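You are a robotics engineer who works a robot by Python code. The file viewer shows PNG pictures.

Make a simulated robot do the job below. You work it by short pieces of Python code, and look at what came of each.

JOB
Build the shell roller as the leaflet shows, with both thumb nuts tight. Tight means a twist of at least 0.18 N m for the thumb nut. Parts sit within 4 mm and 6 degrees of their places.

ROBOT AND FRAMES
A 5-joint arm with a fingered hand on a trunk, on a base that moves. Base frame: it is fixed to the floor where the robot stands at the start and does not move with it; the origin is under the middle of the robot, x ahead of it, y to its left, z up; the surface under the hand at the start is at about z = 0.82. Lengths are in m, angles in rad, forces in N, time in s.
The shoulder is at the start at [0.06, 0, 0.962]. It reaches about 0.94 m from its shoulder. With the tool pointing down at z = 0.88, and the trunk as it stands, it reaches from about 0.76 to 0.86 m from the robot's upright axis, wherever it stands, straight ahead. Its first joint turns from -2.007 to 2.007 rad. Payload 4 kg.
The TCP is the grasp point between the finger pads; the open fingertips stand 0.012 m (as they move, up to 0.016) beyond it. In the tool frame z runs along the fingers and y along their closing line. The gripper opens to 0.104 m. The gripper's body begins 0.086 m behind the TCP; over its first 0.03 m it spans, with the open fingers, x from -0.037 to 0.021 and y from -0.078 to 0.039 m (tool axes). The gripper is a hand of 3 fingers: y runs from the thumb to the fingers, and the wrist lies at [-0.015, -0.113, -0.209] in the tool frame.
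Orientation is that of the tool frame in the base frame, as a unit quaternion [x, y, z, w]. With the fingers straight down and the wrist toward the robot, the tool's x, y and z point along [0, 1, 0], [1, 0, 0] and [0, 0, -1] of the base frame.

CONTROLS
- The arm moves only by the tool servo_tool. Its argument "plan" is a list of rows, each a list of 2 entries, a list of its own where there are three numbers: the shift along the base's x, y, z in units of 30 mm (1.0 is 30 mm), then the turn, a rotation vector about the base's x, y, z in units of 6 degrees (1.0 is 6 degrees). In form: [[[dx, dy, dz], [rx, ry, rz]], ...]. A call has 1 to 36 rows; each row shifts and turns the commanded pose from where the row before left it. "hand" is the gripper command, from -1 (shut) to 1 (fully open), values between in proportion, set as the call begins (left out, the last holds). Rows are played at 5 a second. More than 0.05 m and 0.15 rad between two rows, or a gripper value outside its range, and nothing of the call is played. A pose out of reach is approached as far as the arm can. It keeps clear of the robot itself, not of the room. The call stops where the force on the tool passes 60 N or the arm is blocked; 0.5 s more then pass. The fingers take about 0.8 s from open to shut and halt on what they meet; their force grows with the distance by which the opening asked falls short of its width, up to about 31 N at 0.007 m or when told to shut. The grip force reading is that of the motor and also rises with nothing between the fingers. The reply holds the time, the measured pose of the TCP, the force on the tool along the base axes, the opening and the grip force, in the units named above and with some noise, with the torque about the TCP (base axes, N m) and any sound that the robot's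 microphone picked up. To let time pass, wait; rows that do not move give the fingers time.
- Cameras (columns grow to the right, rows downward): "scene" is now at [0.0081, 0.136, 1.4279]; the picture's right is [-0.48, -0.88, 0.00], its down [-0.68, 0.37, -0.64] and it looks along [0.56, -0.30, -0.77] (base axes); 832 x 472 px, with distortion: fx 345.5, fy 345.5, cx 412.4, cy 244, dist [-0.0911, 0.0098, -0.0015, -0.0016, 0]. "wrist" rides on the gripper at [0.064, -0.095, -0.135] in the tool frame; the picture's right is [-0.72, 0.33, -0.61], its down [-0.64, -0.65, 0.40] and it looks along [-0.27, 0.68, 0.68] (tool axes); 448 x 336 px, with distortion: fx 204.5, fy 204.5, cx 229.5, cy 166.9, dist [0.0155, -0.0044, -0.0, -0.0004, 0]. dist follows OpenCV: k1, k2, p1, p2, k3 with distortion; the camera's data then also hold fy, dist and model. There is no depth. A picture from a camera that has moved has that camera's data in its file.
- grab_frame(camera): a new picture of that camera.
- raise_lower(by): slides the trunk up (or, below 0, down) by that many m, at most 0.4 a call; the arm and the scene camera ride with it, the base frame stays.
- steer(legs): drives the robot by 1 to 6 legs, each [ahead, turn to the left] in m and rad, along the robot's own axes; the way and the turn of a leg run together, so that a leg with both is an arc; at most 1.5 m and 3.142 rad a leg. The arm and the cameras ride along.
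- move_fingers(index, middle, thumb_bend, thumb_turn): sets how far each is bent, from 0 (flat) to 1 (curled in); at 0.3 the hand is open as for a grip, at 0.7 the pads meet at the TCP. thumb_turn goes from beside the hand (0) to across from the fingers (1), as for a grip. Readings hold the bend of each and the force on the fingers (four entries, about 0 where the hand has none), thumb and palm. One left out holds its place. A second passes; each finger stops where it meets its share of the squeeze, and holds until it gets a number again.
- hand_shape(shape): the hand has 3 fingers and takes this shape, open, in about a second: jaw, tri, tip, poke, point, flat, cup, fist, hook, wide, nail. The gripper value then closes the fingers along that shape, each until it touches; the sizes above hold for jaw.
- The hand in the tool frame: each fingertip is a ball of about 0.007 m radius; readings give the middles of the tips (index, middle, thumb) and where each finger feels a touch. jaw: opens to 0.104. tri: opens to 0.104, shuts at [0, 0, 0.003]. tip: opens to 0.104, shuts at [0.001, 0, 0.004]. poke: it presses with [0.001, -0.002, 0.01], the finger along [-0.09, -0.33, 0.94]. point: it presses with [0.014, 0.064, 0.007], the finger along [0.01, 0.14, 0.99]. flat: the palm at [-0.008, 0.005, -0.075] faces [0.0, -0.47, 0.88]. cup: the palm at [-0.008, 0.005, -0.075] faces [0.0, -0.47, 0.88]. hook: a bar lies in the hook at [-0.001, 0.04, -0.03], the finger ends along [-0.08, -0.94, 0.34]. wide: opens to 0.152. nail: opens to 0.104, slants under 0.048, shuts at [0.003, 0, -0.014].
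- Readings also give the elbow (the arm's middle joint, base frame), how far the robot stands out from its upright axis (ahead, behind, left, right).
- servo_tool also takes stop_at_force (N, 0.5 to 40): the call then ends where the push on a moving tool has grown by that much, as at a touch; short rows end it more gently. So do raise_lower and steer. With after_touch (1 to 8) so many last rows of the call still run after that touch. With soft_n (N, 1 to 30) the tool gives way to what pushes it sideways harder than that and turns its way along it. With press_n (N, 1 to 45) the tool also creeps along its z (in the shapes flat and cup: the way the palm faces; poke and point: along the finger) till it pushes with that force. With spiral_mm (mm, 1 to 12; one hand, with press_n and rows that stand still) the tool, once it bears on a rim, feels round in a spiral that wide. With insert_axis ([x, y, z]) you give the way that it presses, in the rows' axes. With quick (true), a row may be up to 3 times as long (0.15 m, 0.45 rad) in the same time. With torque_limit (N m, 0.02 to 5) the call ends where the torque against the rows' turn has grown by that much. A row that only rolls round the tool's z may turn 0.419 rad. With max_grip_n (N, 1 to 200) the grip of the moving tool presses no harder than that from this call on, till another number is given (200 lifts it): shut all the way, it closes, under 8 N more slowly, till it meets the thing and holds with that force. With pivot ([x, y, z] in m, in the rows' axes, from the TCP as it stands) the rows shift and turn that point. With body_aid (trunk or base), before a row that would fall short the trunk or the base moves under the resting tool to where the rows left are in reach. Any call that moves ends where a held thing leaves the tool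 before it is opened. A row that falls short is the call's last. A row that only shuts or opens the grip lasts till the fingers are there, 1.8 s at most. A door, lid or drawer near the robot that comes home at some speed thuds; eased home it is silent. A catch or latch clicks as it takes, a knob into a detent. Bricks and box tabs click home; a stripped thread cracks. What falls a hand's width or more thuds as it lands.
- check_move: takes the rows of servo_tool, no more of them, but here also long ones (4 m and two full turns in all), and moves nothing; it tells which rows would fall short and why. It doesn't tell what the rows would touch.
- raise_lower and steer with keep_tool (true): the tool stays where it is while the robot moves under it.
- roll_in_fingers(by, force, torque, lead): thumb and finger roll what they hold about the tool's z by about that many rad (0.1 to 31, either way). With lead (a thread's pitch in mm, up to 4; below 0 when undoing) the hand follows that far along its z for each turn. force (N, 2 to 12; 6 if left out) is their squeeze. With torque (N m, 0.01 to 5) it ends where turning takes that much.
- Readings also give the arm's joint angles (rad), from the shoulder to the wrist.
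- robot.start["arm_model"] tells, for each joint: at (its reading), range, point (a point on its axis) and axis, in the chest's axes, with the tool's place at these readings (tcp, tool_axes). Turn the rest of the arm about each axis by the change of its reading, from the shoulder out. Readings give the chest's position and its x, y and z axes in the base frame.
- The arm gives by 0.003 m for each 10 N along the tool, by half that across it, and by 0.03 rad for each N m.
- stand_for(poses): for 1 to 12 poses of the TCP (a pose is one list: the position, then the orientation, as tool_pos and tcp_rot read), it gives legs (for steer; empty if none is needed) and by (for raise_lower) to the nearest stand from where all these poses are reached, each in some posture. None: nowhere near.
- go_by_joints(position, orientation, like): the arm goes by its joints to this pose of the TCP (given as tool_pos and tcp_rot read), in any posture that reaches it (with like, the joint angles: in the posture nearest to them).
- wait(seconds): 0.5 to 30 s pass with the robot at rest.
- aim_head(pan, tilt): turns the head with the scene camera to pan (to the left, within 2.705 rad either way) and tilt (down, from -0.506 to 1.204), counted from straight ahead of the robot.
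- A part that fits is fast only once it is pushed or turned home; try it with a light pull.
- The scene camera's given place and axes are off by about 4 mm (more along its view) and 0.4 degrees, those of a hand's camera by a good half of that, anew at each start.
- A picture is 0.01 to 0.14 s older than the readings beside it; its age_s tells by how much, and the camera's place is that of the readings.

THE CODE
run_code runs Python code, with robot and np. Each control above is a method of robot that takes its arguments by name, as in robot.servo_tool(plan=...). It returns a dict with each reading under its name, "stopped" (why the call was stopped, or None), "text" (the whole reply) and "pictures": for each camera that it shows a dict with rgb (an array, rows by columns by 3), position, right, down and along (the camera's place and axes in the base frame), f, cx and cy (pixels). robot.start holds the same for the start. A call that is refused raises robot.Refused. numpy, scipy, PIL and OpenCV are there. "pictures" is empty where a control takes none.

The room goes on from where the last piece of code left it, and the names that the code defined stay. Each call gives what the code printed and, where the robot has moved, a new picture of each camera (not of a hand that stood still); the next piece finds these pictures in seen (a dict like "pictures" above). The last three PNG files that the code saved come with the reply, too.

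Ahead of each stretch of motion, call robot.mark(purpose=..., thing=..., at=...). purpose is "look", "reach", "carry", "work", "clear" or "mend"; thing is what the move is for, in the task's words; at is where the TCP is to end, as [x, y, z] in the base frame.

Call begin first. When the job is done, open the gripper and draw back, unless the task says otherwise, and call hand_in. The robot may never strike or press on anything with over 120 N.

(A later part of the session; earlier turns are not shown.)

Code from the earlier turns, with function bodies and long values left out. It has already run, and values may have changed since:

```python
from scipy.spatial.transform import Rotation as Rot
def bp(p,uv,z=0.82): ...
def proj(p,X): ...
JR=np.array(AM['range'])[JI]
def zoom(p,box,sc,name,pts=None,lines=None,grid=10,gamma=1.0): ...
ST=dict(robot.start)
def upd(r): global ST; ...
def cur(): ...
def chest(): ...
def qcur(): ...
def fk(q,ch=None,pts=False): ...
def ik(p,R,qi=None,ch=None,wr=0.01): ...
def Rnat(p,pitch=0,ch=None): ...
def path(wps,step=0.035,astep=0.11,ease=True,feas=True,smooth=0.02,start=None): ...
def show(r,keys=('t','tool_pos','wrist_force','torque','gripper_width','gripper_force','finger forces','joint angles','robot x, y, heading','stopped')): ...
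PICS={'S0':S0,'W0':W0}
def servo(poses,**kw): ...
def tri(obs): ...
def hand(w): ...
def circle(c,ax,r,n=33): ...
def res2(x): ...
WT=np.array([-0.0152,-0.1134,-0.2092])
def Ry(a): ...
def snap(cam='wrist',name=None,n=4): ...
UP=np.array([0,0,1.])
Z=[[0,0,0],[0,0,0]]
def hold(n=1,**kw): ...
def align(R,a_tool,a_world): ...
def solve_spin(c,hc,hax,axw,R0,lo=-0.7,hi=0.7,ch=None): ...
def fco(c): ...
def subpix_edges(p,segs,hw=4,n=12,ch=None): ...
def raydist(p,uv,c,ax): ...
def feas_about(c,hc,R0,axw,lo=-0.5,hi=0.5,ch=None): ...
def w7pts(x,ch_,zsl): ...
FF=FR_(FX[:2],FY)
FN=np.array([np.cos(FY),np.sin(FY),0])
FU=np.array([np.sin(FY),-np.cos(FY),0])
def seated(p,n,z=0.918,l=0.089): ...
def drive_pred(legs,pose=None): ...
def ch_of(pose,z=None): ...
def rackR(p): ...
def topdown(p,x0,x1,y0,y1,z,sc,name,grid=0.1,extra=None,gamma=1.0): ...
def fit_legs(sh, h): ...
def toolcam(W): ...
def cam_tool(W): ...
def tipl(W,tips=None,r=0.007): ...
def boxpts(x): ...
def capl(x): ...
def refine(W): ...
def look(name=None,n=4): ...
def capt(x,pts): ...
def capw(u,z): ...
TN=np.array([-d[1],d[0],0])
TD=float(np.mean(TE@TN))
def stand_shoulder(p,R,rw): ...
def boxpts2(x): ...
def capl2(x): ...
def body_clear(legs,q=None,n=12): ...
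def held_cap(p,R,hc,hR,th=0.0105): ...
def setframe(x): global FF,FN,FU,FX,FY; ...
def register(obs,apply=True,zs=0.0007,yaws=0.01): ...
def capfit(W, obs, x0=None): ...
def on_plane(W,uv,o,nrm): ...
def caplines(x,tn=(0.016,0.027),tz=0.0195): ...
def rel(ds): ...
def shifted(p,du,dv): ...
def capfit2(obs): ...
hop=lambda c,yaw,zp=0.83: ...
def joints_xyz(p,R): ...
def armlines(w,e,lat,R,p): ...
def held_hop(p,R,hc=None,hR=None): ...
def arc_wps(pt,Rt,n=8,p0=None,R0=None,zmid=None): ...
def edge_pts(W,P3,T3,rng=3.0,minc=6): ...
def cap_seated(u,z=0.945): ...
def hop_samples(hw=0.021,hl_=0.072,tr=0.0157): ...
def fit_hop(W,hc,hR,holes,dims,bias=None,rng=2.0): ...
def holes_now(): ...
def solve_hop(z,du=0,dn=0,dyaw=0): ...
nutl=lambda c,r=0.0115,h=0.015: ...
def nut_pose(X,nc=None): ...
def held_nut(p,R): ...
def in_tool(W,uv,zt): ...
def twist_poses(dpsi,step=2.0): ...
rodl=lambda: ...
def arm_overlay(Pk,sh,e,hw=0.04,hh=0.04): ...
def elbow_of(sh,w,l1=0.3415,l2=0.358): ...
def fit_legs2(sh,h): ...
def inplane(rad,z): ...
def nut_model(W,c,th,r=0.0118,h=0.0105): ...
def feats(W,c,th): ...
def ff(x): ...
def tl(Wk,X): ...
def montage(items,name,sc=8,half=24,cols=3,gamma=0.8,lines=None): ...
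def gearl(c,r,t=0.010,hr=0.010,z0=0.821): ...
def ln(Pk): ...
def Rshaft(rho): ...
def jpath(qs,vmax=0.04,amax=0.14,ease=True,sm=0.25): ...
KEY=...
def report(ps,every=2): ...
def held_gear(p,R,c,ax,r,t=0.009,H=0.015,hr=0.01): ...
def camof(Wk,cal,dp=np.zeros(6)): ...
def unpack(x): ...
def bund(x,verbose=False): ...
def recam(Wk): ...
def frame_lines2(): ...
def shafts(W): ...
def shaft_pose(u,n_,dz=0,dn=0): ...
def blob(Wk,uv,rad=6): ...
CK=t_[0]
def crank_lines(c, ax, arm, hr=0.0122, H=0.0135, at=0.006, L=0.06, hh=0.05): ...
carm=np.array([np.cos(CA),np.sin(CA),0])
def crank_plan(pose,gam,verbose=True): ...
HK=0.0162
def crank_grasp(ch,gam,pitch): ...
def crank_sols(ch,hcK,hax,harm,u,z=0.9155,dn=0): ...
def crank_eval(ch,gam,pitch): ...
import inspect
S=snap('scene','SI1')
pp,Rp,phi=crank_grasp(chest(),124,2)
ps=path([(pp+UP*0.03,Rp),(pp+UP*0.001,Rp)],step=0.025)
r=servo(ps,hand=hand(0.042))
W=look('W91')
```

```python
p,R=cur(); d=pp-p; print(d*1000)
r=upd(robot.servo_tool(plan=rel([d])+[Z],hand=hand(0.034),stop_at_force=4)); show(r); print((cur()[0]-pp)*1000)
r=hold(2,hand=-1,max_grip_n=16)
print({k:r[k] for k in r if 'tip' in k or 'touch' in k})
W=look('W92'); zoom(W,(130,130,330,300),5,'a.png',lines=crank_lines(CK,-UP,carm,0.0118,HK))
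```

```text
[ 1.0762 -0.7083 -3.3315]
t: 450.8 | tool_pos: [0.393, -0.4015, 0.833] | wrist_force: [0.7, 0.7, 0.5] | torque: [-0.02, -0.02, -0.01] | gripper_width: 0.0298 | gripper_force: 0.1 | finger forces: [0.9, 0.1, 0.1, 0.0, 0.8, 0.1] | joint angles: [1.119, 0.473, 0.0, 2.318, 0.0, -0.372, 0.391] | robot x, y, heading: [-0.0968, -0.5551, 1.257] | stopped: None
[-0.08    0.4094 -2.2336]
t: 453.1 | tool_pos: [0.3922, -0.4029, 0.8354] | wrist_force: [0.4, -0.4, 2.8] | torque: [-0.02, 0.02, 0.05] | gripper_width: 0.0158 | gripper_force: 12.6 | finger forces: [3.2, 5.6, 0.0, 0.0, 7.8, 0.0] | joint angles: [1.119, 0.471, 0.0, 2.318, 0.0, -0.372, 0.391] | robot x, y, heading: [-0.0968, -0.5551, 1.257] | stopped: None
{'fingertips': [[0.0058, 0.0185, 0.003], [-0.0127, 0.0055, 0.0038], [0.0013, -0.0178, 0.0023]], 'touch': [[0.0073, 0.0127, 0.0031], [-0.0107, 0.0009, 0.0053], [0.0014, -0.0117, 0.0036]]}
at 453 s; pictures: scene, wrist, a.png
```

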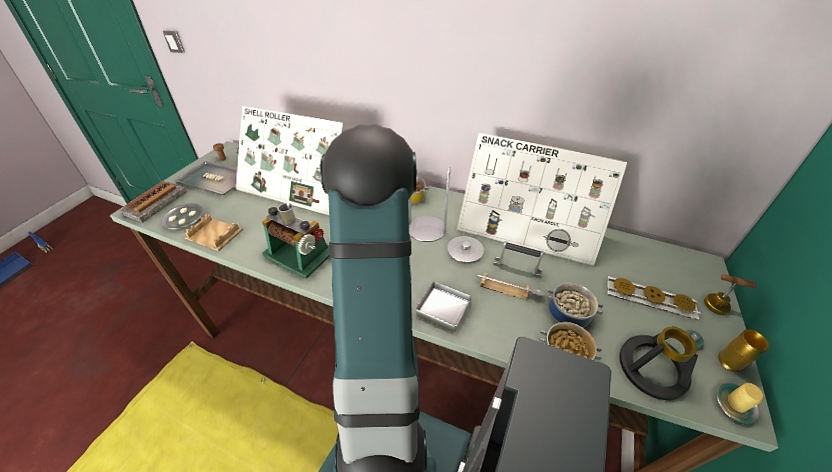

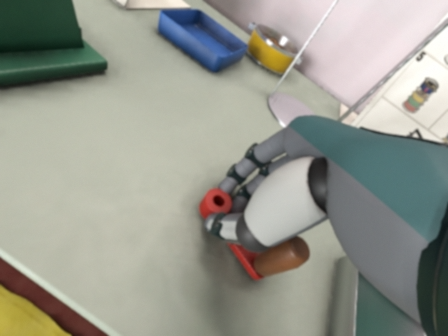

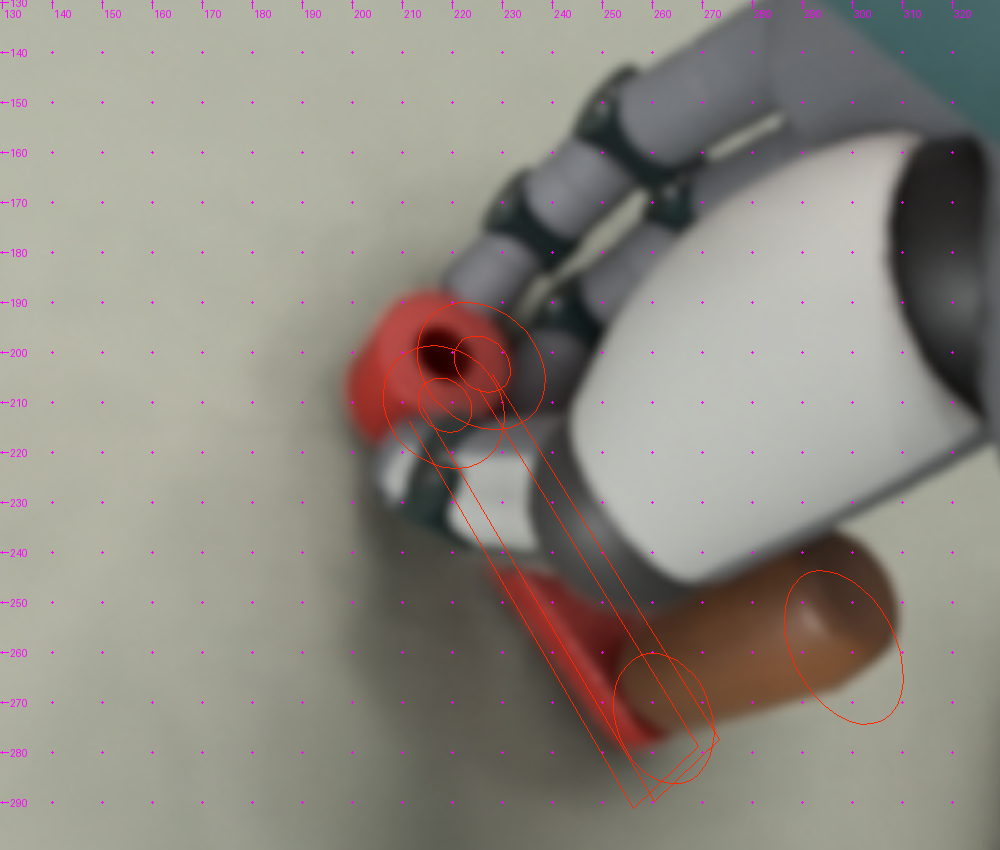

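```python
r=hold(2,hand=-1,max_grip_n=26)
print({k:r[k] for k in r if 'tip' in k or 'touch' in k})
W=look('W93')
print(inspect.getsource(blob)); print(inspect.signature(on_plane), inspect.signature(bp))
zoom(W,(180,160,330,300),7,'a.png',gamma=0.7)
```

```text
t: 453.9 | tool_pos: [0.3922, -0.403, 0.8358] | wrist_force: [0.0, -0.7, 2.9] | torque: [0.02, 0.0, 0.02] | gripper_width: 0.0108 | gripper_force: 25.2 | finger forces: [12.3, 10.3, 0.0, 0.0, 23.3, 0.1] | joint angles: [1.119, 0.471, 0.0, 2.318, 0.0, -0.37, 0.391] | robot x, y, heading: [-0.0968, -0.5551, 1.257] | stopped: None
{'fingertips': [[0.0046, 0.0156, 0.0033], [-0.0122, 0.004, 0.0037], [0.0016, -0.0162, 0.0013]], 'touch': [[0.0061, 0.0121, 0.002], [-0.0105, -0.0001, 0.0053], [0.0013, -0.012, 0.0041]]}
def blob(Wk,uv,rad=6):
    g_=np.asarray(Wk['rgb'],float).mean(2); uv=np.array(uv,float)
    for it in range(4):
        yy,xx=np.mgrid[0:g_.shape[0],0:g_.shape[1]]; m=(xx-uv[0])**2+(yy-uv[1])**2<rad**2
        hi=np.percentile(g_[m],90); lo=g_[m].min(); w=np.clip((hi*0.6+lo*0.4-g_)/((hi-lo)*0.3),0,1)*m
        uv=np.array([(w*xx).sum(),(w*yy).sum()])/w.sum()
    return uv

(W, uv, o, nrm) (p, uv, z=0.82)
at 454 s; pictures: scene, wrist, a.png
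```

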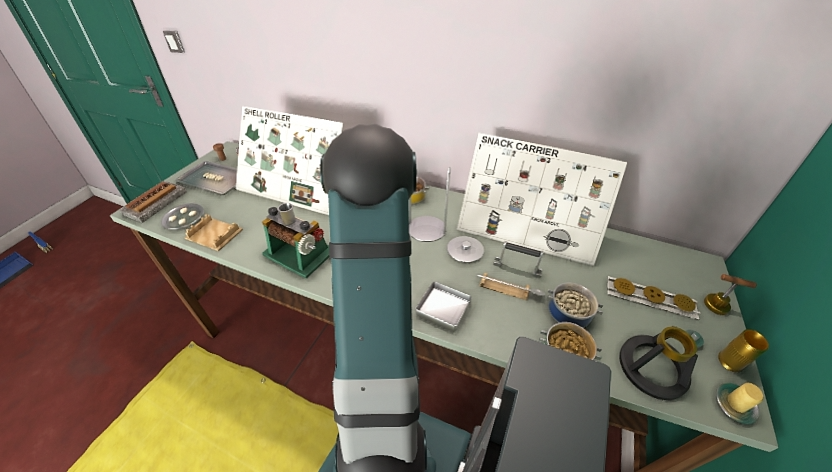

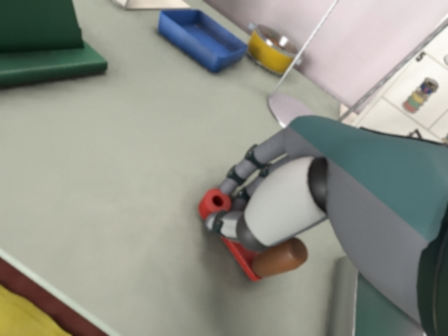

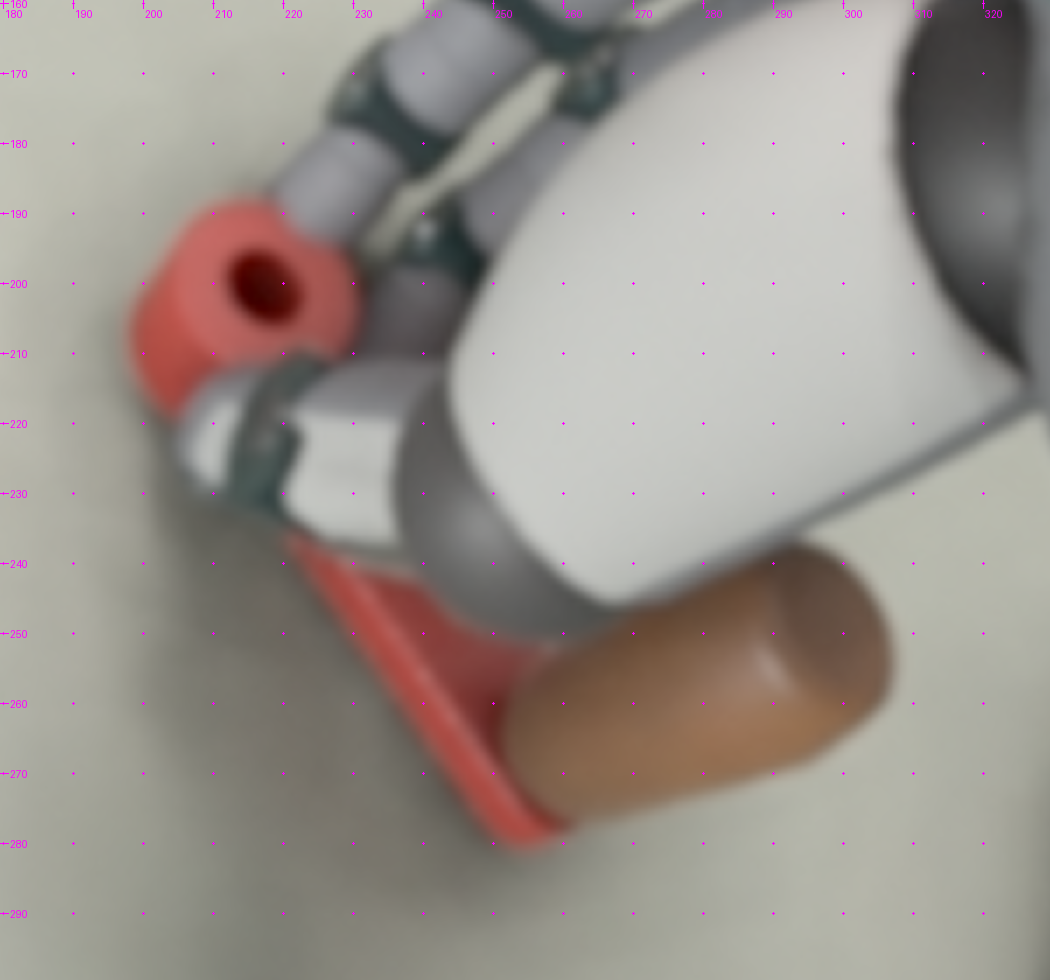

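```python
zoom(PICS['W91'],(180,160,330,300),7,'a.png',gamma=0.7)
zoom(PICS['W90'],(165,220,255,320),10,'b.png',gamma=0.7)
print(blob(PICS['W91'],(225.5,205),7),blob(PICS['W93'],(217,200.5),7),blob(PICS['W90'],(192,243),5))
print(bp(PICS['W91'],blob(PICS['W91'],(225.5,205),7),0.838),bp(PICS['W93'],blob(PICS['W93'],(217,200.5),7),0.838))
```

```text
[225.2515 204.7127] [217.2932 200.7689] [192.1735 243.0316]
[ 0.3929 -0.4014  0.838 ] [ 0.3914 -0.3944  0.838 ]
at 454 s; pictures: a.png, b.png
```

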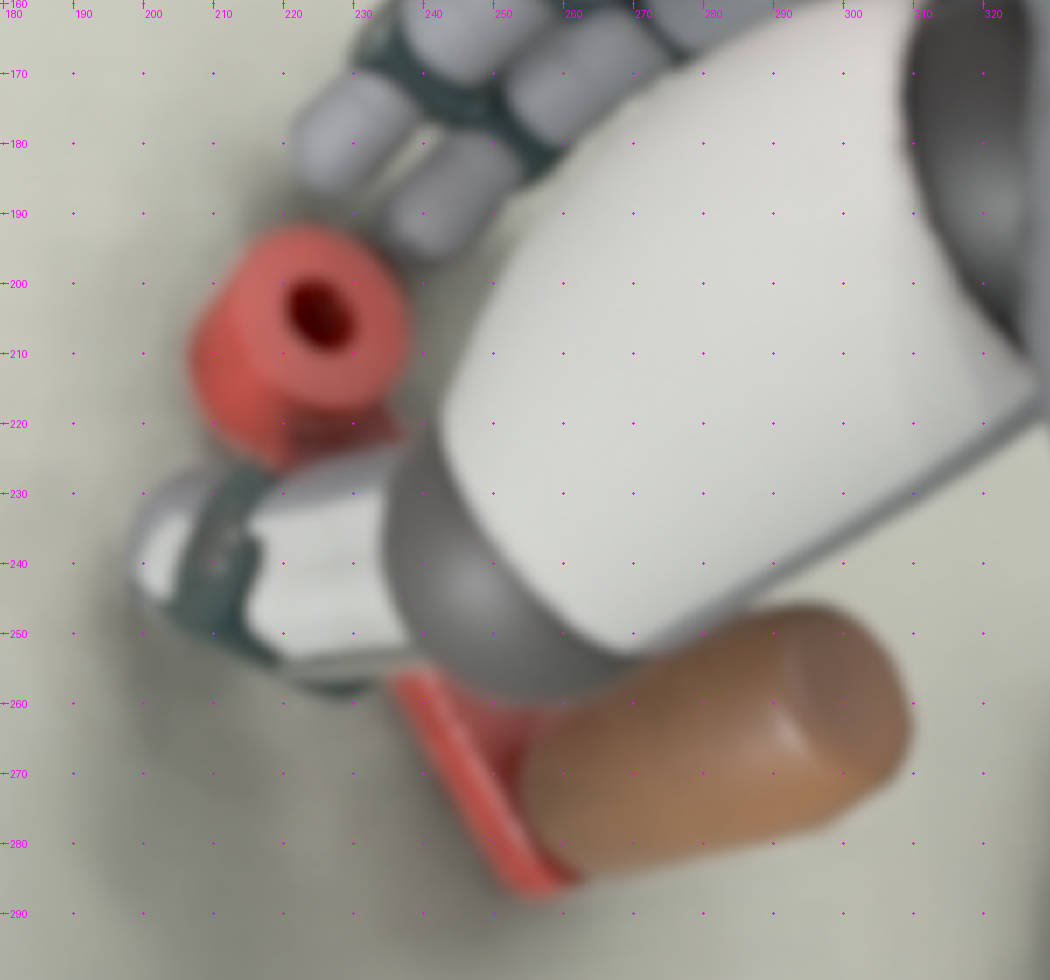

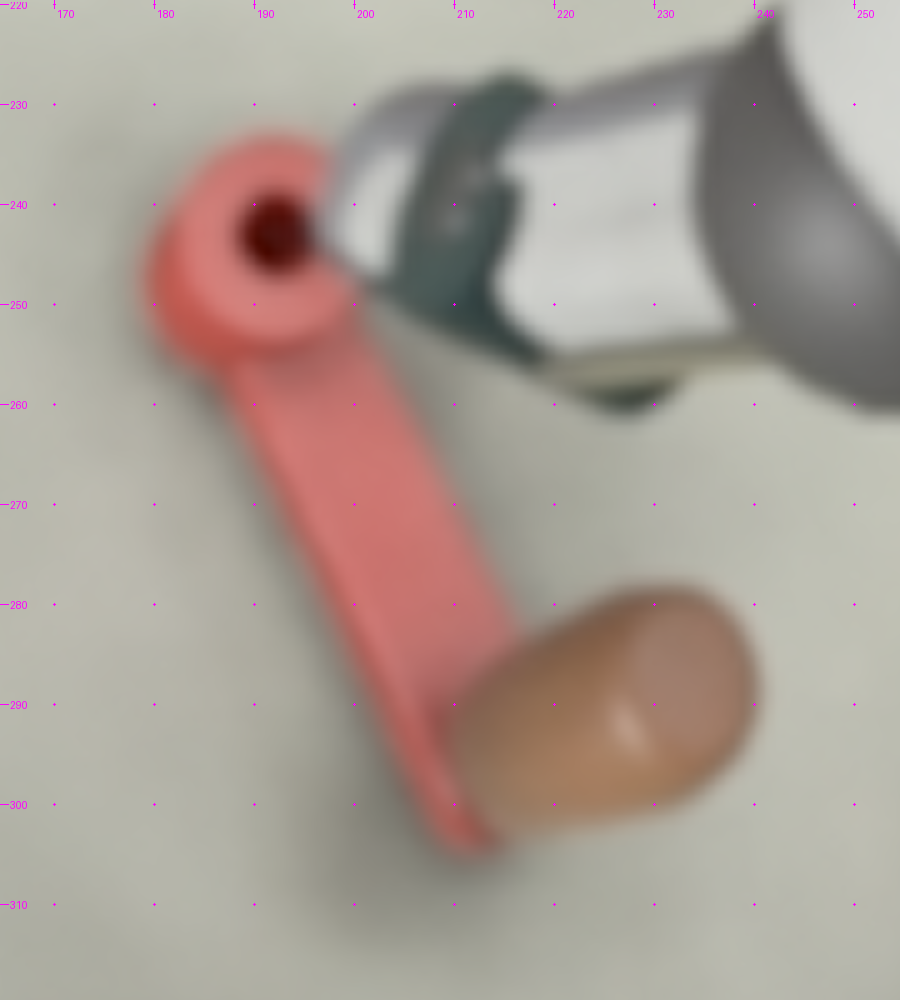

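```python
A,B,C=PICS['W90'],PICS['W91'],PICS['W93']
f90=[(192.2,243.0),(211.5,305.3),(233.7,287.5)]; f91=[(225.25,204.7),(255.7,288.3),(301,257.3)]; f93=[(217.3,200.77),(254.7,281),(298.5,248.8)]
for a,b in zip(f90,f91): print(tri([(A,a),(B,b)]) if True else 0)
```

```text
(array([ 0.392 , -0.401 ,  0.8393]), [[-0.0, -0.0], [0.0, 0.0]])
(array([ 0.3422, -0.4447,  0.8238]), [[-0.1, -0.5], [0.2, 0.7]])
(array([ 0.351 , -0.4437,  0.8785]), [[-0.2, -0.5], [0.3, 0.7]])
at 454 s; pictures: none, as the robot has not moved
```

```python
from scipy.optimize import least_squares
hz=0.8385
KF=np.array([bp(B,f91[0],hz),bp(B,f91[1],0.8235),bp(B,f91[2],0.8775)]); print(KF)
K0=KF[0].copy(); KFl=KF-K0
def fit_crank(W,fs,planar=False,tips=None):
    p,R=W['tool']
    def pose(x):
        if planar: return K0+np.r_[x[:2],0],Rot.from_rotvec([0,0,x[2]]).as_matrix()
        return p+R@x[:3],R@Rot.from_rotvec(x[3:]).as_matrix()@HR0
    def res(x):
        c,M=pose(x); e=(proj(W,c+KFl@M.T)-np.array(fs)).ravel()/0.4
        if not planar: e=np.r_[e,(x[:3]-HC0)/0.0007,x[3:]/0.2]
        return e
    s=least_squares(res,np.zeros(3) if planar else np.r_[HC0,0,0,0]); c,M=pose(s.x); print('res',np.round(s.fun,1))
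    return c,M
c,M=fit_crank(C,f93,True); p,R=C['tool']
HC0=R.T@(c-p); HR0=R.T@M
print(c,np.degrees(Rot.from_matrix(M).as_rotvec()),HC0)
hax=HR0@(-UP); harm=HR0@carm; hcK=HC0+hax*HK
print(hcK,hax,harm)
tips=np.array(ST['fingertips'])
for t in tips: d=t-HC0; print(d@hax,np.linalg.norm(d-(d@hax)*hax))
for u in (0.125,0.105,0.088):
    s=crank_sols(chest(),hcK,hax,harm,u)[0]; print(u,round(s[0],1),s[1],(s[1]+s[2]@WT)[2],s[3])
zoom(C,(180,160,330,300),7,'a.png',gamma=0.7,lines=crank_lines(c,M@(-UP),M@carm,0.0118,HK))
```

```text
[[ 0.3926 -0.4012  0.8385]
 [ 0.3427 -0.4446  0.8235]
 [ 0.3519 -0.4443  0.8775]]
res [ 0.1  0.3 -0.3  1.2  0.2 -1.2]
[ 0.391  -0.3943  0.8385] [0.     0.     6.2732] [ 0.0087 -0.0024 -0.0011]
[ 0.0046 -0.003   0.0145] [-0.2511 -0.0381  0.9672] [-0.8515 -0.4664 -0.2394]
0.004636949155485839 0.018387323744102468
0.009683010379857786 0.02016204105287542
0.00466599115112806 0.015014721828856204
0.125 42.9 [ 0.4054 -0.2503  0.907 ] 0.873384437833992 0.023913303368948244
0.105 31.4 [ 0.4151 -0.2328  0.9072] 0.84753888451585 0.011013826176779925
0.088 25.4 [ 0.4229 -0.2176  0.9075] 0.835075699969662 0.07419022641342285
at 454 s; pictures: a.png
```

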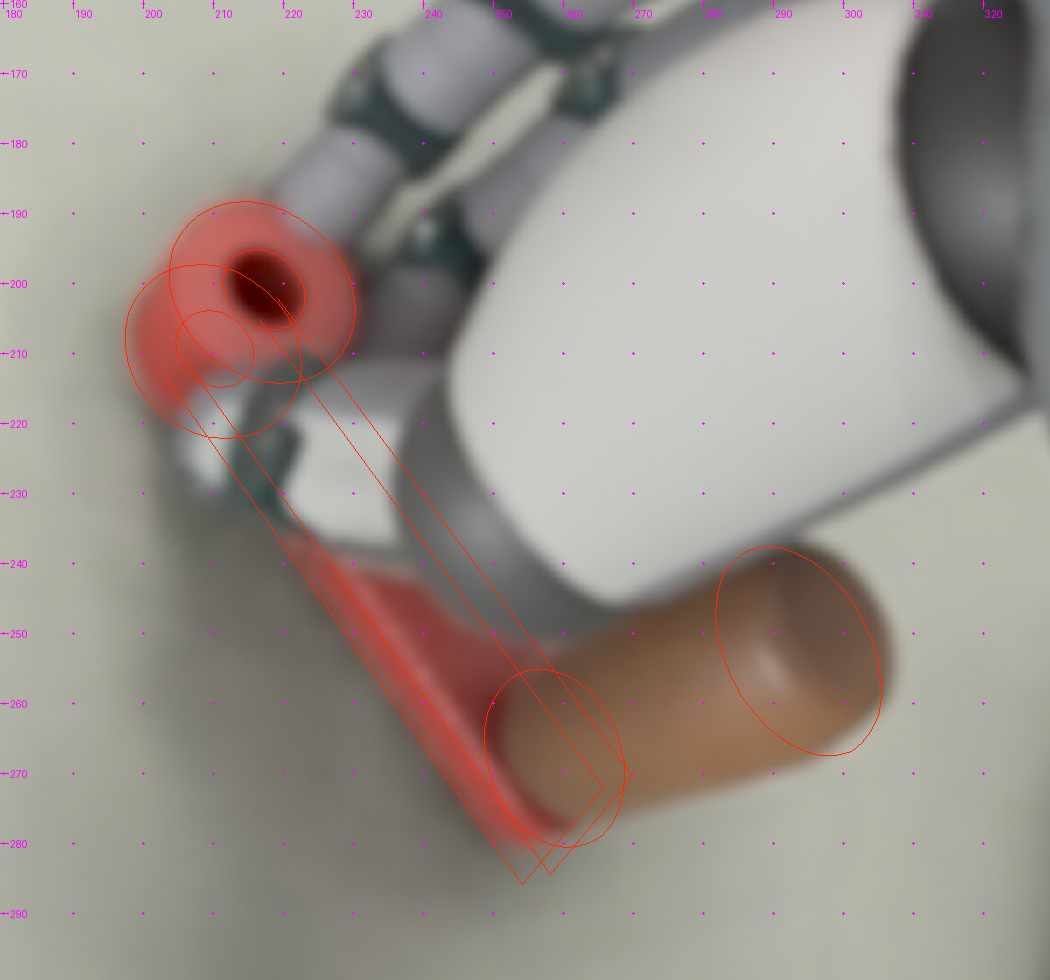

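```python
uv=f93[0]
print(in_tool(C,uv,0.001),in_tool(C,uv,0.0),in_tool(C,uv,0.002))
print(TN,TD)
def crep(ch,hcK,hax,harm,us=(0.135,0.125,0.112,0.1,0.088)):
    for u in us:
        s=crank_sols(ch,hcK,hax,harm,u)[0]; w=s[1]+s[2]@WT; cam=s[1]+s[2]@np.array(KEY['cam']); q,e,er=ik(s[1],s[2],qcur(),ch)
        print(u,round(s[0],1),'wrist',np.round(w,3),'edge',round(w[:2]@TN[:2]-TD,3),'cam',np.round(cam,3),round(cam[:2]@TN[:2]-TD,3),'oop',round(s[3],1),np.round(q,2),round(e,4),round(er,3))
HC0=in_tool(C,uv,0.0008); hcK=HC0+hax*0.015
crep(chest(),hcK,hax,harm)
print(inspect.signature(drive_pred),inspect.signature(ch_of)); print(JR)
```

```text
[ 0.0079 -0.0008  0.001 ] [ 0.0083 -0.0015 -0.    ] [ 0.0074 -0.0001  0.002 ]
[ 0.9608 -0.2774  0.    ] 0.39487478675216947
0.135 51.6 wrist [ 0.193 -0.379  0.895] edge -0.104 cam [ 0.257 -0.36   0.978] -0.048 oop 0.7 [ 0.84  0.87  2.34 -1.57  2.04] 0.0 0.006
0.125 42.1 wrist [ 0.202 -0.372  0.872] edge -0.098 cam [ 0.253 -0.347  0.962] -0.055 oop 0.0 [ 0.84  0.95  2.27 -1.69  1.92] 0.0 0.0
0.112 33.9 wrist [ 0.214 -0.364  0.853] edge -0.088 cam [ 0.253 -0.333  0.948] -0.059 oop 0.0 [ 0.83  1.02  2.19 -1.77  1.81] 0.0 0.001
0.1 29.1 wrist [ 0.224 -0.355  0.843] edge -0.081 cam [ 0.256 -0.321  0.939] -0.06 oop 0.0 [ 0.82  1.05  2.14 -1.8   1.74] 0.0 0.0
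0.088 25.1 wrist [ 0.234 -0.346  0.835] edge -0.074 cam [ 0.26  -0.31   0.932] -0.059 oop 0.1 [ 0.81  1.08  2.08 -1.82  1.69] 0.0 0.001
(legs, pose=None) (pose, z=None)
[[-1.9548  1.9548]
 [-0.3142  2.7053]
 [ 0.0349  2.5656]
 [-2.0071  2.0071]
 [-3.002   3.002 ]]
at 454 s; pictures: none, as the robot has not moved
```

```python
def tab_d(X):
    a=-(X[:2]@TN[:2]-TD); b=X[2]-0.821
    return np.hypot(max(a,0),max(b,0)) if (a>0 or b>0) else max(a,b)
RA=np.array([0,0.602,0.799])
def clear_tab(p,R):
    box=[np.array([x,y,z]) for x in (-0.037,0.021) for y in np.linspace(-0.078,0.039,5) for z in (-0.086,-0.116)]
    return round(min(tab_d(p+R@b) for b in box),3), [round(tab_d(p+R@(WT+RA*s)),3) for s in (0,0.04,0.08,0.12)]
for u in (0.125,0.1,0.088,0.085):
    s=crank_sols(chest(),hcK,hax,harm,u)[0]; print(u,round(s[0]),clear_tab(s[1],s[2]))
p,R=cur()
s=crank_sols(chest(),hcK,hax,harm,0.128)[0]; qK=ik(s[1],s[2],np.array([0.84,0.95,2.27,-1.69,1.92]))[0]
qa=ik(p+UP*0.05,R,qcur())[0]
print(qcur(),qa,qK)
ps=jpath([qa,qK]); 
for p_,R_ in ps:
    hub=p_+R_@hcK; end=hub+R_@harm*0.068; han=hub+R_@harm*0.06-R_@hax*0.055
    print(np.round(fco(hub)*1000),np.round(fco(end)*1000),np.round(fco(han)*1000),clear_tab(p_,R_))
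```

```text
0.125 42 (np.float64(0.015), [np.float64(0.11), np.float64(0.085), np.float64(0.066), np.float64(0.056)])
0.1 29 (np.float64(0.021), [np.float64(0.084), np.float64(0.059), np.float64(0.043), np.float64(0.044)])
0.088 25 (np.float64(0.019), [np.float64(0.075), np.float64(0.051), np.float64(0.036), np.float64(0.041)])
0.085 24 (np.float64(0.019), [np.float64(0.073), np.float64(0.049), np.float64(0.035), np.float64(0.041)])
[ 1.119  0.471  2.318 -0.37   0.391] [ 1.1191  0.3179  2.3256 -0.2253  0.3901] [ 0.8404  0.9247  2.2936 -1.646   1.9616]
[274.  28. 838.] [340.  12. 837.] [333.  14. 893.] (np.float64(0.101), [np.float64(0.225), np.float64(0.195), np.float64(0.165), np.float64(0.135)])
[269.  29. 864.] [335.  12. 862.] [329.  14. 917.] (np.float64(0.125), [np.float64(0.248), np.float64(0.218), np.float64(0.188), np.float64(0.159)])
[246.  34. 866.] [310.  13. 856.] [311.  15. 912.] (np.float64(0.116), [np.float64(0.236), np.float64(0.208), np.float64(0.18), np.float64(0.153)])
[225.  39. 866.] [286.  14. 849.] [293.  15. 904.] (np.float64(0.106), [np.float64(0.221), np.float64(0.195), np.float64(0.169), np.float64(0.144)])
[205.  41. 867.] [262.  12. 843.] [276.  13. 897.] (np.float64(0.095), [np.float64(0.206), np.float64(0.18), np.float64(0.157), np.float64(0.134)])
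[187.  41. 869.] [239.  10. 838.] [259.  10. 890.] (np.float64(0.086), [np.float64(0.19), np.float64(0.166), np.float64(0.145), np.float64(0.124)])
[171.  39. 873.] [217.   5. 836.] [244.   6. 884.] (np.float64(0.078), [np.float64(0.175), np.float64(0.152), np.float64(0.133), np.float64(0.115)])
[157.  35. 877.] [197.  -1. 836.] [230.  -0. 880.] (np.float64(0.072), [np.float64(0.161), np.float64(0.139), np.float64(0.122), np.float64(0.106)])
[146.  30. 883.] [179.  -8. 837.] [218.  -7. 877.] (np.float64(0.065), [np.float64(0.148), np.float64(0.126), np.float64(0.111), np.float64(0.097)])
[137.  23. 888.] [164. -17. 840.] [207. -16. 874.] (np.float64(0.055), [np.float64(0.137), np.float64(0.115), np.float64(0.1), np.float64(0.089)])
[131.  14. 895.] [151. -28. 845.] [199. -26. 873.] (np.float64(0.045), [np.float64(0.128), np.float64(0.106), np.float64(0.09), np.float64(0.082)])
[127.   4. 901.] [140. -40. 851.] [192. -37. 872.] (np.float64(0.037), [np.float64(0.121), np.float64(0.098), np.float64(0.082), np.float64(0.074)])
[126.  -7. 908.] [133. -53. 858.] [186. -48. 873.] (np.float64(0.027), [np.float64(0.117), np.float64(0.094), np.float64(0.075), np.float64(0.067)])
[127. -16. 913.] [129. -64. 864.] [184. -59. 873.] (np.float64(0.019), [np.float64(0.116), np.float64(0.092), np.float64(0.072), np.float64(0.062)])
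[128. -22. 916.] [128. -70. 868.] [183. -64. 874.] (np.float64(0.014), [np.float64(0.117), np.float64(0.092), np.float64(0.071), np.float64(0.06)])
at 454 s; pictures: none, as the robot has not moved
```

```python
def crank_pose(u,ang,z=0.9154,n=-0.0211):
    Ra=align(Rshaft(np.radians(90)),hax,-FU); a0=np.arctan2(-(Ra@harm)@FN,-(Ra@harm)[2]); X=FF(u,n,z)
    best=None
    for sg in (1,-1):
        G_=Rot.from_rotvec(-FU*sg*(np.radians(ang)-a0)).as_matrix()@Ra
        if abs(np.degrees(np.arctan2(-(G_@harm)@FN,-(G_@harm)[2]))-ang)<0.1: best=G_
    R_=best; q=np.array([0.84,0.95,2.27,-1.69,1.92])
    for it in range(4):
        q=ik(X-R_@hcK,best,q)[0]; R_=fk(q)[1]
    crank_pose.q=q; crank_pose.mis=np.degrees(np.cross(R_@hax,-FU)); 
    return X-R_@hcK,R_
for u,a in [(0.13,42),(0.112,40),(0.112,36),(0.1,36),(0.088,36),(0.088,33),(0.088,30)]:
    p_,R_=crank_pose(u,a); print(u,a,np.round(crank_pose.mis,2),clear_tab(p_,R_))
pK,RK=crank_pose(0.13,42); qK=crank_pose.q
p,R=cur(); qa=ik(p+UP*0.085,R,qcur())[0]
ps=jpath([qa,qK])
print(min((p_+R_@(hcK+harm*0.068))[2] for p_,R_ in ps[2:]),len(ps))
robot.mark(purpose='carry',thing='crank',at=crank_pose(0.088,33)[0].tolist())
r=servo(ps)
print({k:r[k] for k in r if 'tip' in k or 'touch' in k})
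W=look('W94'); p,R=cur()
zoom(W,(130,110,330,300),5,'a.png',gamma=0.8,lines=crank_lines(p+R@HC0,R@hax,R@harm,0.0118,0.015)+shafts(W))
```

```text
0.13 42 [-0.02  0.01  0.41] (np.float64(0.015), [np.float64(0.111), np.float64(0.086), np.float64(0.066), np.float64(0.056)])
0.112 40 [ 0.04 -0.02 -0.63] (np.float64(0.016), [np.float64(0.102), np.float64(0.078), np.float64(0.06), np.float64(0.054)])
0.112 36 [ 0.02 -0.01 -0.21] (np.float64(0.017), [np.float64(0.097), np.float64(0.072), np.float64(0.054), np.float64(0.05)])
0.1 36 [ 0.09 -0.04 -0.97] (np.float64(0.017), [np.float64(0.093), np.float64(0.069), np.float64(0.052), np.float64(0.05)])
0.088 36 [ 0.15 -0.07 -1.72] (np.float64(0.018), [np.float64(0.089), np.float64(0.066), np.float64(0.051), np.float64(0.05)])
0.088 33 [ 0.14 -0.06 -1.31] (np.float64(0.019), [np.float64(0.085), np.float64(0.061), np.float64(0.047), np.float64(0.048)])
0.088 30 [ 0.11 -0.05 -0.83] (np.float64(0.021), [np.float64(0.081), np.float64(0.057), np.float64(0.042), np.float64(0.045)])
0.8487365642765817 16
t: 457.5 | tool_pos: [0.4017, -0.2562, 0.9066] | wrist_force: [0.8, 0.4, -0.2] | torque: [0.01, 0.01, -0.03] | gripper_width: 0.0097 | gripper_force: 18.0 | finger forces: [6.0, 7.3, 0.1, 0.0, 15.3, 0.1] | joint angles: [0.85, 0.958, 0.0, 2.276, 0.0, -1.702, 1.918] | robot x, y, heading: [-0.0968, -0.5551, 1.257] | stopped: None
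  err [-0.4727 -0.9703 -0.8924] [ 0.083   0.2994 -0.0715]
{'fingertips': [[0.0064, 0.013, 0.003], [-0.0109, 0.0014, 0.003], [0.002, -0.0149, 0.0011]], 'touch': [[0.0071, 0.0089, 0.0026], [-0.006, -0.0013, 0.0115], [0.0, -0.0144, 0.0075]]}
at 458 s; pictures: scene, wrist, a.png
```

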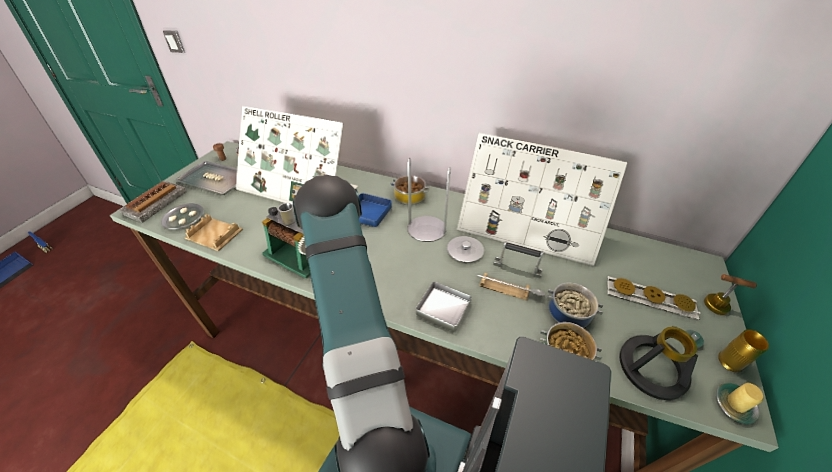

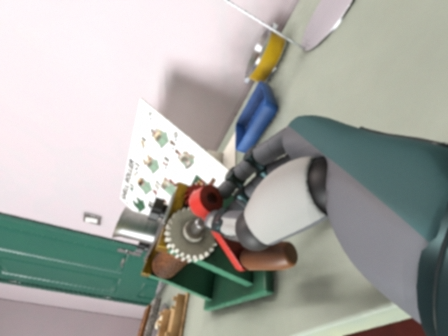

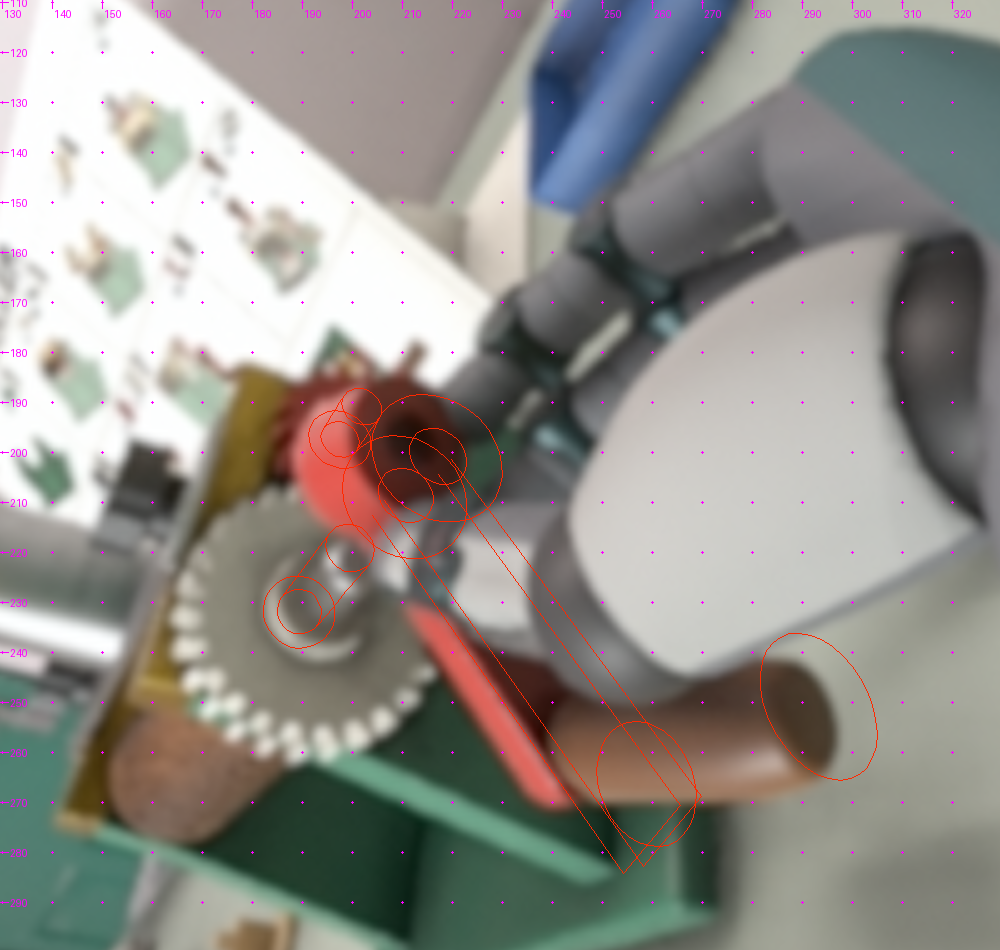

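```python
W=look('W95',n=8)
zoom(W,(175,170,305,280),8,'a.png',gamma=0.55)
zoom(W,(180,175,240,235),16,'b.png',gamma=0.45)
d=np.abs(np.asarray(W['rgb'],float)-np.asarray(PICS['W94']['rgb'],float)).mean(2); print(d[180:280,180:300].max(),d[180:280,180:300].mean())
```

```text
5.25 1.0755208333333333
at 458 s; pictures: a.png, b.png
```

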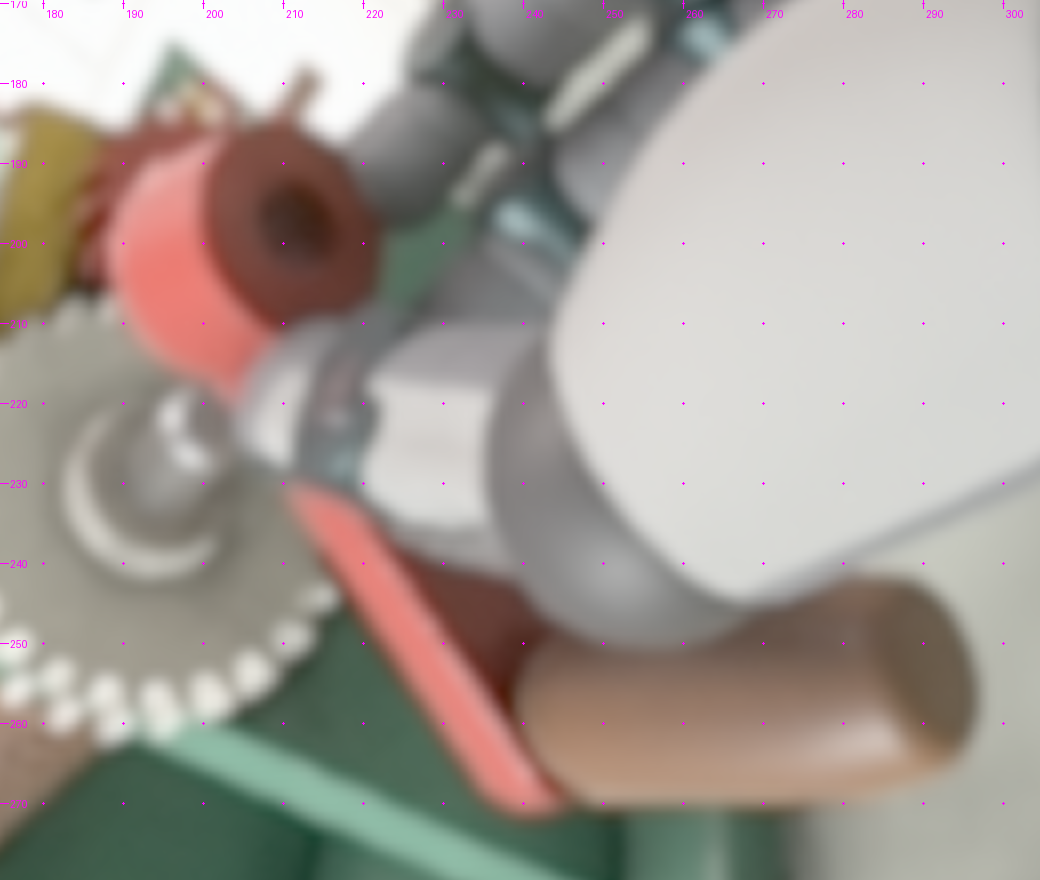

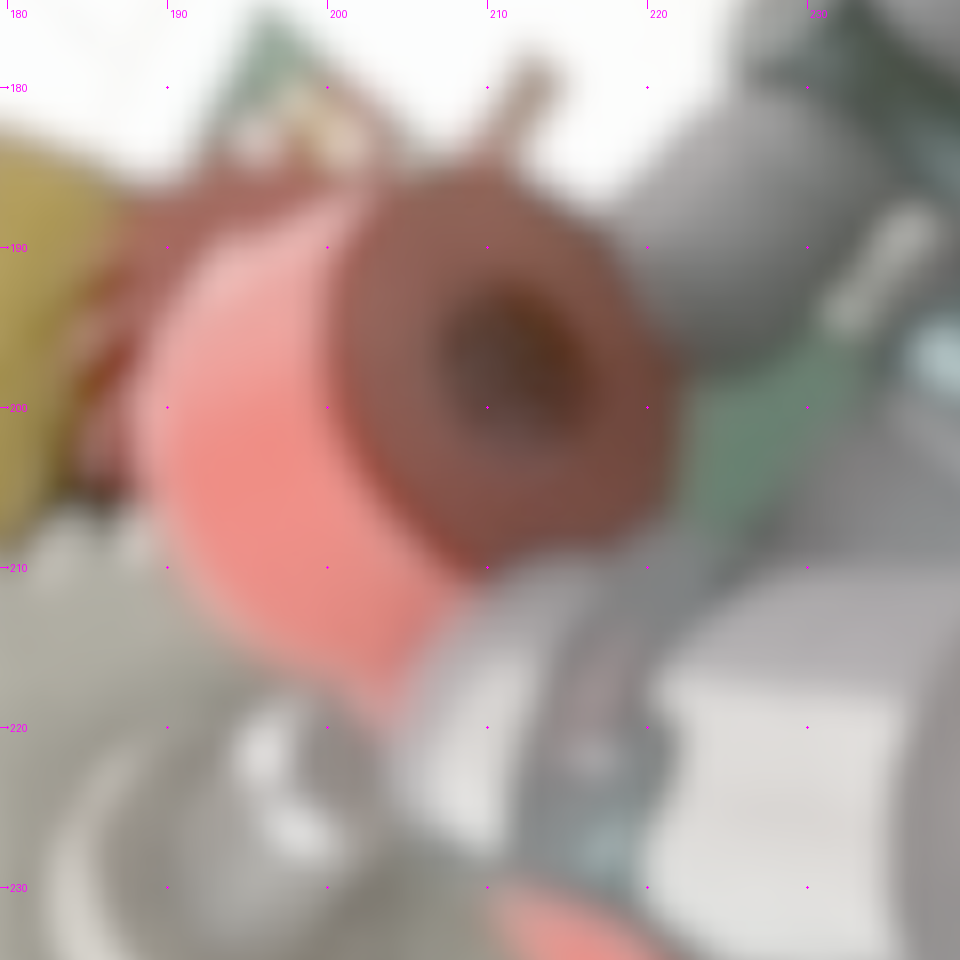

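```python
p,R=W['tool']
f95=[(211.3,197.3),(240,272.3),(290,253.3)]
def cdist(W,c,ax,r,pts):
    P=proj(W,circle(c,ax,r) if False else np.array([c+r*(np.cos(t)*e1(ax)+np.sin(t)*np.cross(ax,e1(ax))) for t in np.linspace(0,2*np.pi,181)]))
    cc=proj(W,c[None])[0]; out=[]
    for q_ in np.array(pts,float):
        a=np.arctan2(*(P-cc).T[::-1]); o=np.argsort(a); rr=np.linalg.norm(P-cc,axis=1)
        out.append(np.linalg.norm(q_-cc)-np.interp(np.arctan2(*(q_-cc)[::-1]),a[o],rr[o],period=2*np.pi))
    return np.array(out)
def e1(ax): v=np.cross(ax,[0.3,0.5,0.8]); return v/np.linalg.norm(v)
def fit_crank2(W,fs,top,bot,touchI,x0=None,H=0.0155,hr=0.0118):
    p,R=W['tool']
    def pose(x): return p+R@x[:3],R@Rot.from_rotvec(x[3:]).as_matrix()@HR0
    def res(x):
        c,M=pose(x); ax=M@(-UP); e=[((proj(W,c+KFl@M.T)-np.array(fs))/np.array([[0.3],[0.7],[0.6]])).ravel()]
        if top: e.append(cdist(W,c,ax,hr,top)/0.4)
        if bot: e.append(cdist(W,c+ax*H,ax,hr,bot)/0.4)
        if touchI is not None:
            d=p+R@np.array(touchI)-c; e.append([(np.linalg.norm(d-(d@ax)*ax)-0.0112)/0.0006])
        return np.concatenate(e)
    s=least_squares(res,np.r_[HC0,0,0,0] if x0 is None else x0,x_scale=[.001]*3+[.02]*3); c,M=pose(s.x); print('res',np.round(s.fun,1))
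    print('sd',np.sqrt(np.diag(np.linalg.inv(s.jac.T@s.jac)))*np.r_[[1000]*3,[57.3]*3])
    return s.x,c,M
x,c,M=fit_crank2(W,f95,[(200.2,194),(204,205.5),(221.8,202),(208,185)],[(188.2,201),(191,211),(196,217),(193,190)],ST['touch'][0])
print(x[:3],np.degrees(x[3:]))
hax2=R.T@M@(-UP); harm2=R.T@M@carm; HC2=x[:3]
print(hax2,harm2, 'axis err',np.degrees(np.cross(M@(-UP),-FU)))
for t in ST['touch']: d=np.array(t)-HC2; print(np.round([d@hax2,d@harm2,d@np.cross(hax2,harm2)],4))
for t in ST['fingertips']: d=np.array(t)-HC2; print('tip',np.round([d@hax2,d@harm2,d@np.cross(hax2,harm2)],4))
zoom(W,(175,170,305,280),8,'a.png',gamma=0.55,lines=crank_lines(c,M@(-UP),M@carm,0.0118,0.0155)+shafts(W))
```

```text
res [ 0.5  2.2 -4.5 -0.  -0.3 -2.9 -1.2 -2.2 -1.1 -1.5  0.9  1.3  3.8  3.9
  4.1]
sd [0.2236 0.3387 0.5091 0.6958 0.8464 0.7427]
[ 0.0139 -0.0028  0.0004] [ 2.2507 19.1927 -6.5589]
[ 0.075  -0.0668  0.9949] [-0.932  -0.3594  0.0462] axis err [-16.7348   7.5746   3.3529]
[ 0.0009  0.0023 -0.0135]
[ 0.0095  0.0186 -0.0094]
[0.0068 0.0175 0.0053]
tip [ 0.001   0.0015 -0.0176]
tip [ 0.0005  0.0218 -0.0129]
tip [0.0006 0.0155 0.007 ]
at 458 s; pictures: a.png
```

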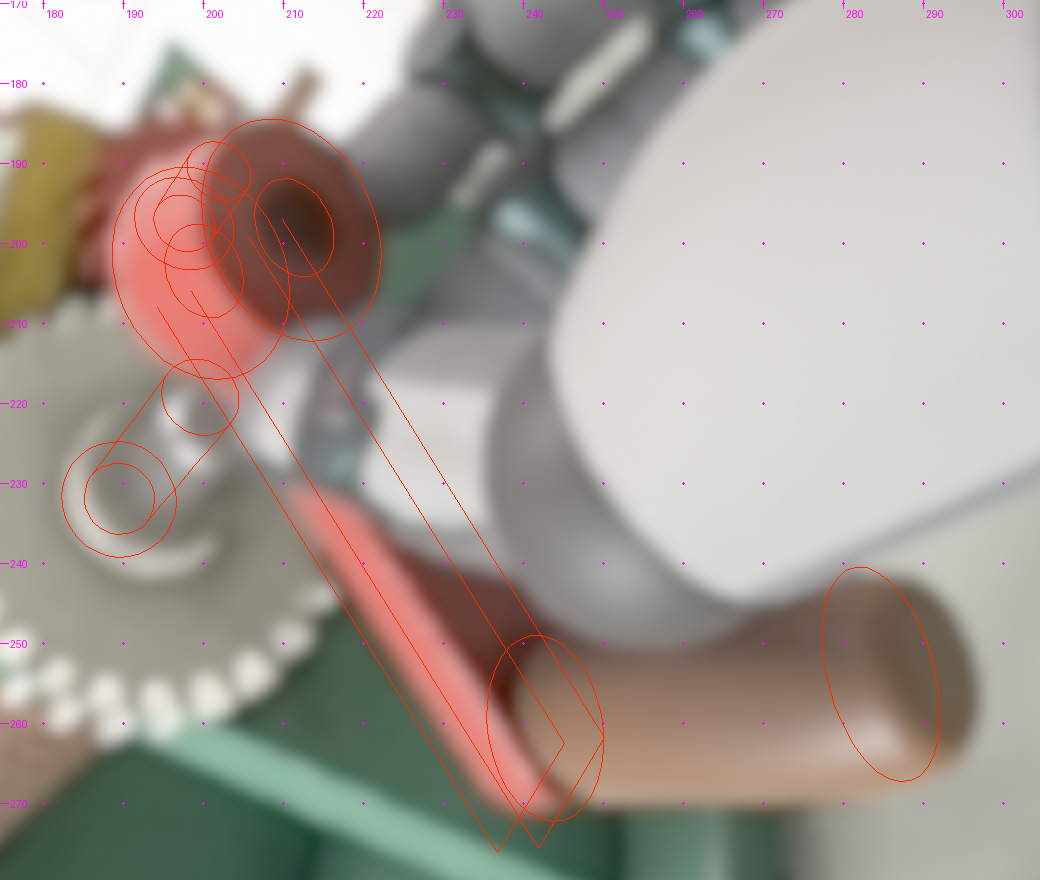

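```python
hb2=HC2+hax2*0.0155
cT=np.r_[FF(0.205,0.005,0)[:2],0.821+0.012]; print(cT,cT[:2]@TN[:2]-TD)
R0=Rnat(cT,0,chest())
pT,RT,t=solve_spin(cT,hb2,hax2,-UP,R0)
qT=ik(pT,RT,np.array([1.05,0.47,2.3,-0.37,0.0]))[0]; print(qT,pT,np.degrees(np.arctan2(*(RT@harm2)[1::-1])),np.degrees(np.arctan2(*(RT@RA)[1::-1])))
qU=ik(pT+UP*0.05+FU*0.0,RT,qT)[0]
p,R=cur(); qB=ik(p+FU*0.012+UP*0.006,R,qcur())[0]
ps=jpath([qB,qU,qT],sm=0.3)
for p_,R_ in ps:
    hub=p_+R_@hb2; end=hub+R_@harm2*0.068; han=hub+R_@harm2*0.06-R_@hax2*0.055
    print(np.round(fco(hub)*1000),np.round(fco(end)*1000),np.round(fco(han)*1000),np.round(fco(p_+R_@np.array(KEY['cam']))*1000),clear_tab(p_,R_)[0])
```

```text
[ 0.4017 -0.3222  0.833 ] 0.08040934374589498
[ 0.9591  0.4746  2.1781 -0.2271 -0.1144] [ 0.4095 -0.3339  0.8501] -88.48182594102886 17.381821170582022
[140. -18. 929.] [121. -55. 875.] [176. -55. 865.] [ 299. -121.  968.] 0.02
[134. -13. 924.] [119. -48. 867.] [175. -47. 862.] [ 287. -118.  974.] 0.028
[126.  -7. 917.] [118. -38. 857.] [174. -38. 859.] [ 272. -115.  980.] 0.038
[119.  -1. 909.] [120. -30. 848.] [174. -29. 857.] [ 258. -113.  984.] 0.046
[114.   4. 902.] [123. -22. 839.] [176. -21. 855.] [ 244. -110.  988.] 0.053
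[111.   8. 895.] [128. -14. 833.] [179. -13. 855.] [ 232. -108.  991.] 0.055
[110.  11. 888.] [135.  -7. 827.] [183.  -6. 856.] [ 222. -106.  993.] 0.057
[111.  14. 882.] [144.  -1. 824.] [188.  -0. 858.] [ 214. -105.  994.] 0.061
[114.  16. 876.] [154.   5. 823.] [194.   6. 862.] [ 208. -104.  996.] 0.067
[119.  17. 872.] [166.  10. 823.] [200.  11. 866.] [ 203. -104.  997.] 0.073
[126.  17. 869.] [178.  15. 825.] [207.  16. 873.] [ 202. -104.  998.] 0.082
[135.  17. 867.] [192.  19. 830.] [215.  20. 880.] [ 202. -105. 1001.] 0.091
[145.  16. 866.] [206.  23. 836.] [223.  23. 889.] [ 205. -106. 1003.] 0.102
[157.  14. 867.] [220.  26. 844.] [231.  26. 898.] [ 210. -108. 1007.] 0.114
[170.  12. 869.] [234.  29. 853.] [240.  28. 908.] [ 217. -110. 1011.] 0.126
[185.   9. 871.] [248.  32. 862.] [248.  30. 918.] [ 226. -112. 1015.] 0.138
[200.   6. 872.] [262.  34. 870.] [256.  31. 925.] [ 237. -114. 1018.] 0.146
[205.   6. 850.] [266.  35. 850.] [259.  32. 905.] [ 240. -115.  997.] 0.125
[205.   5. 833.] [266.  35. 833.] [259.  31. 888.] [ 241. -115.  980.] 0.108
at 458 s; pictures: none, as the robot has not moved
```

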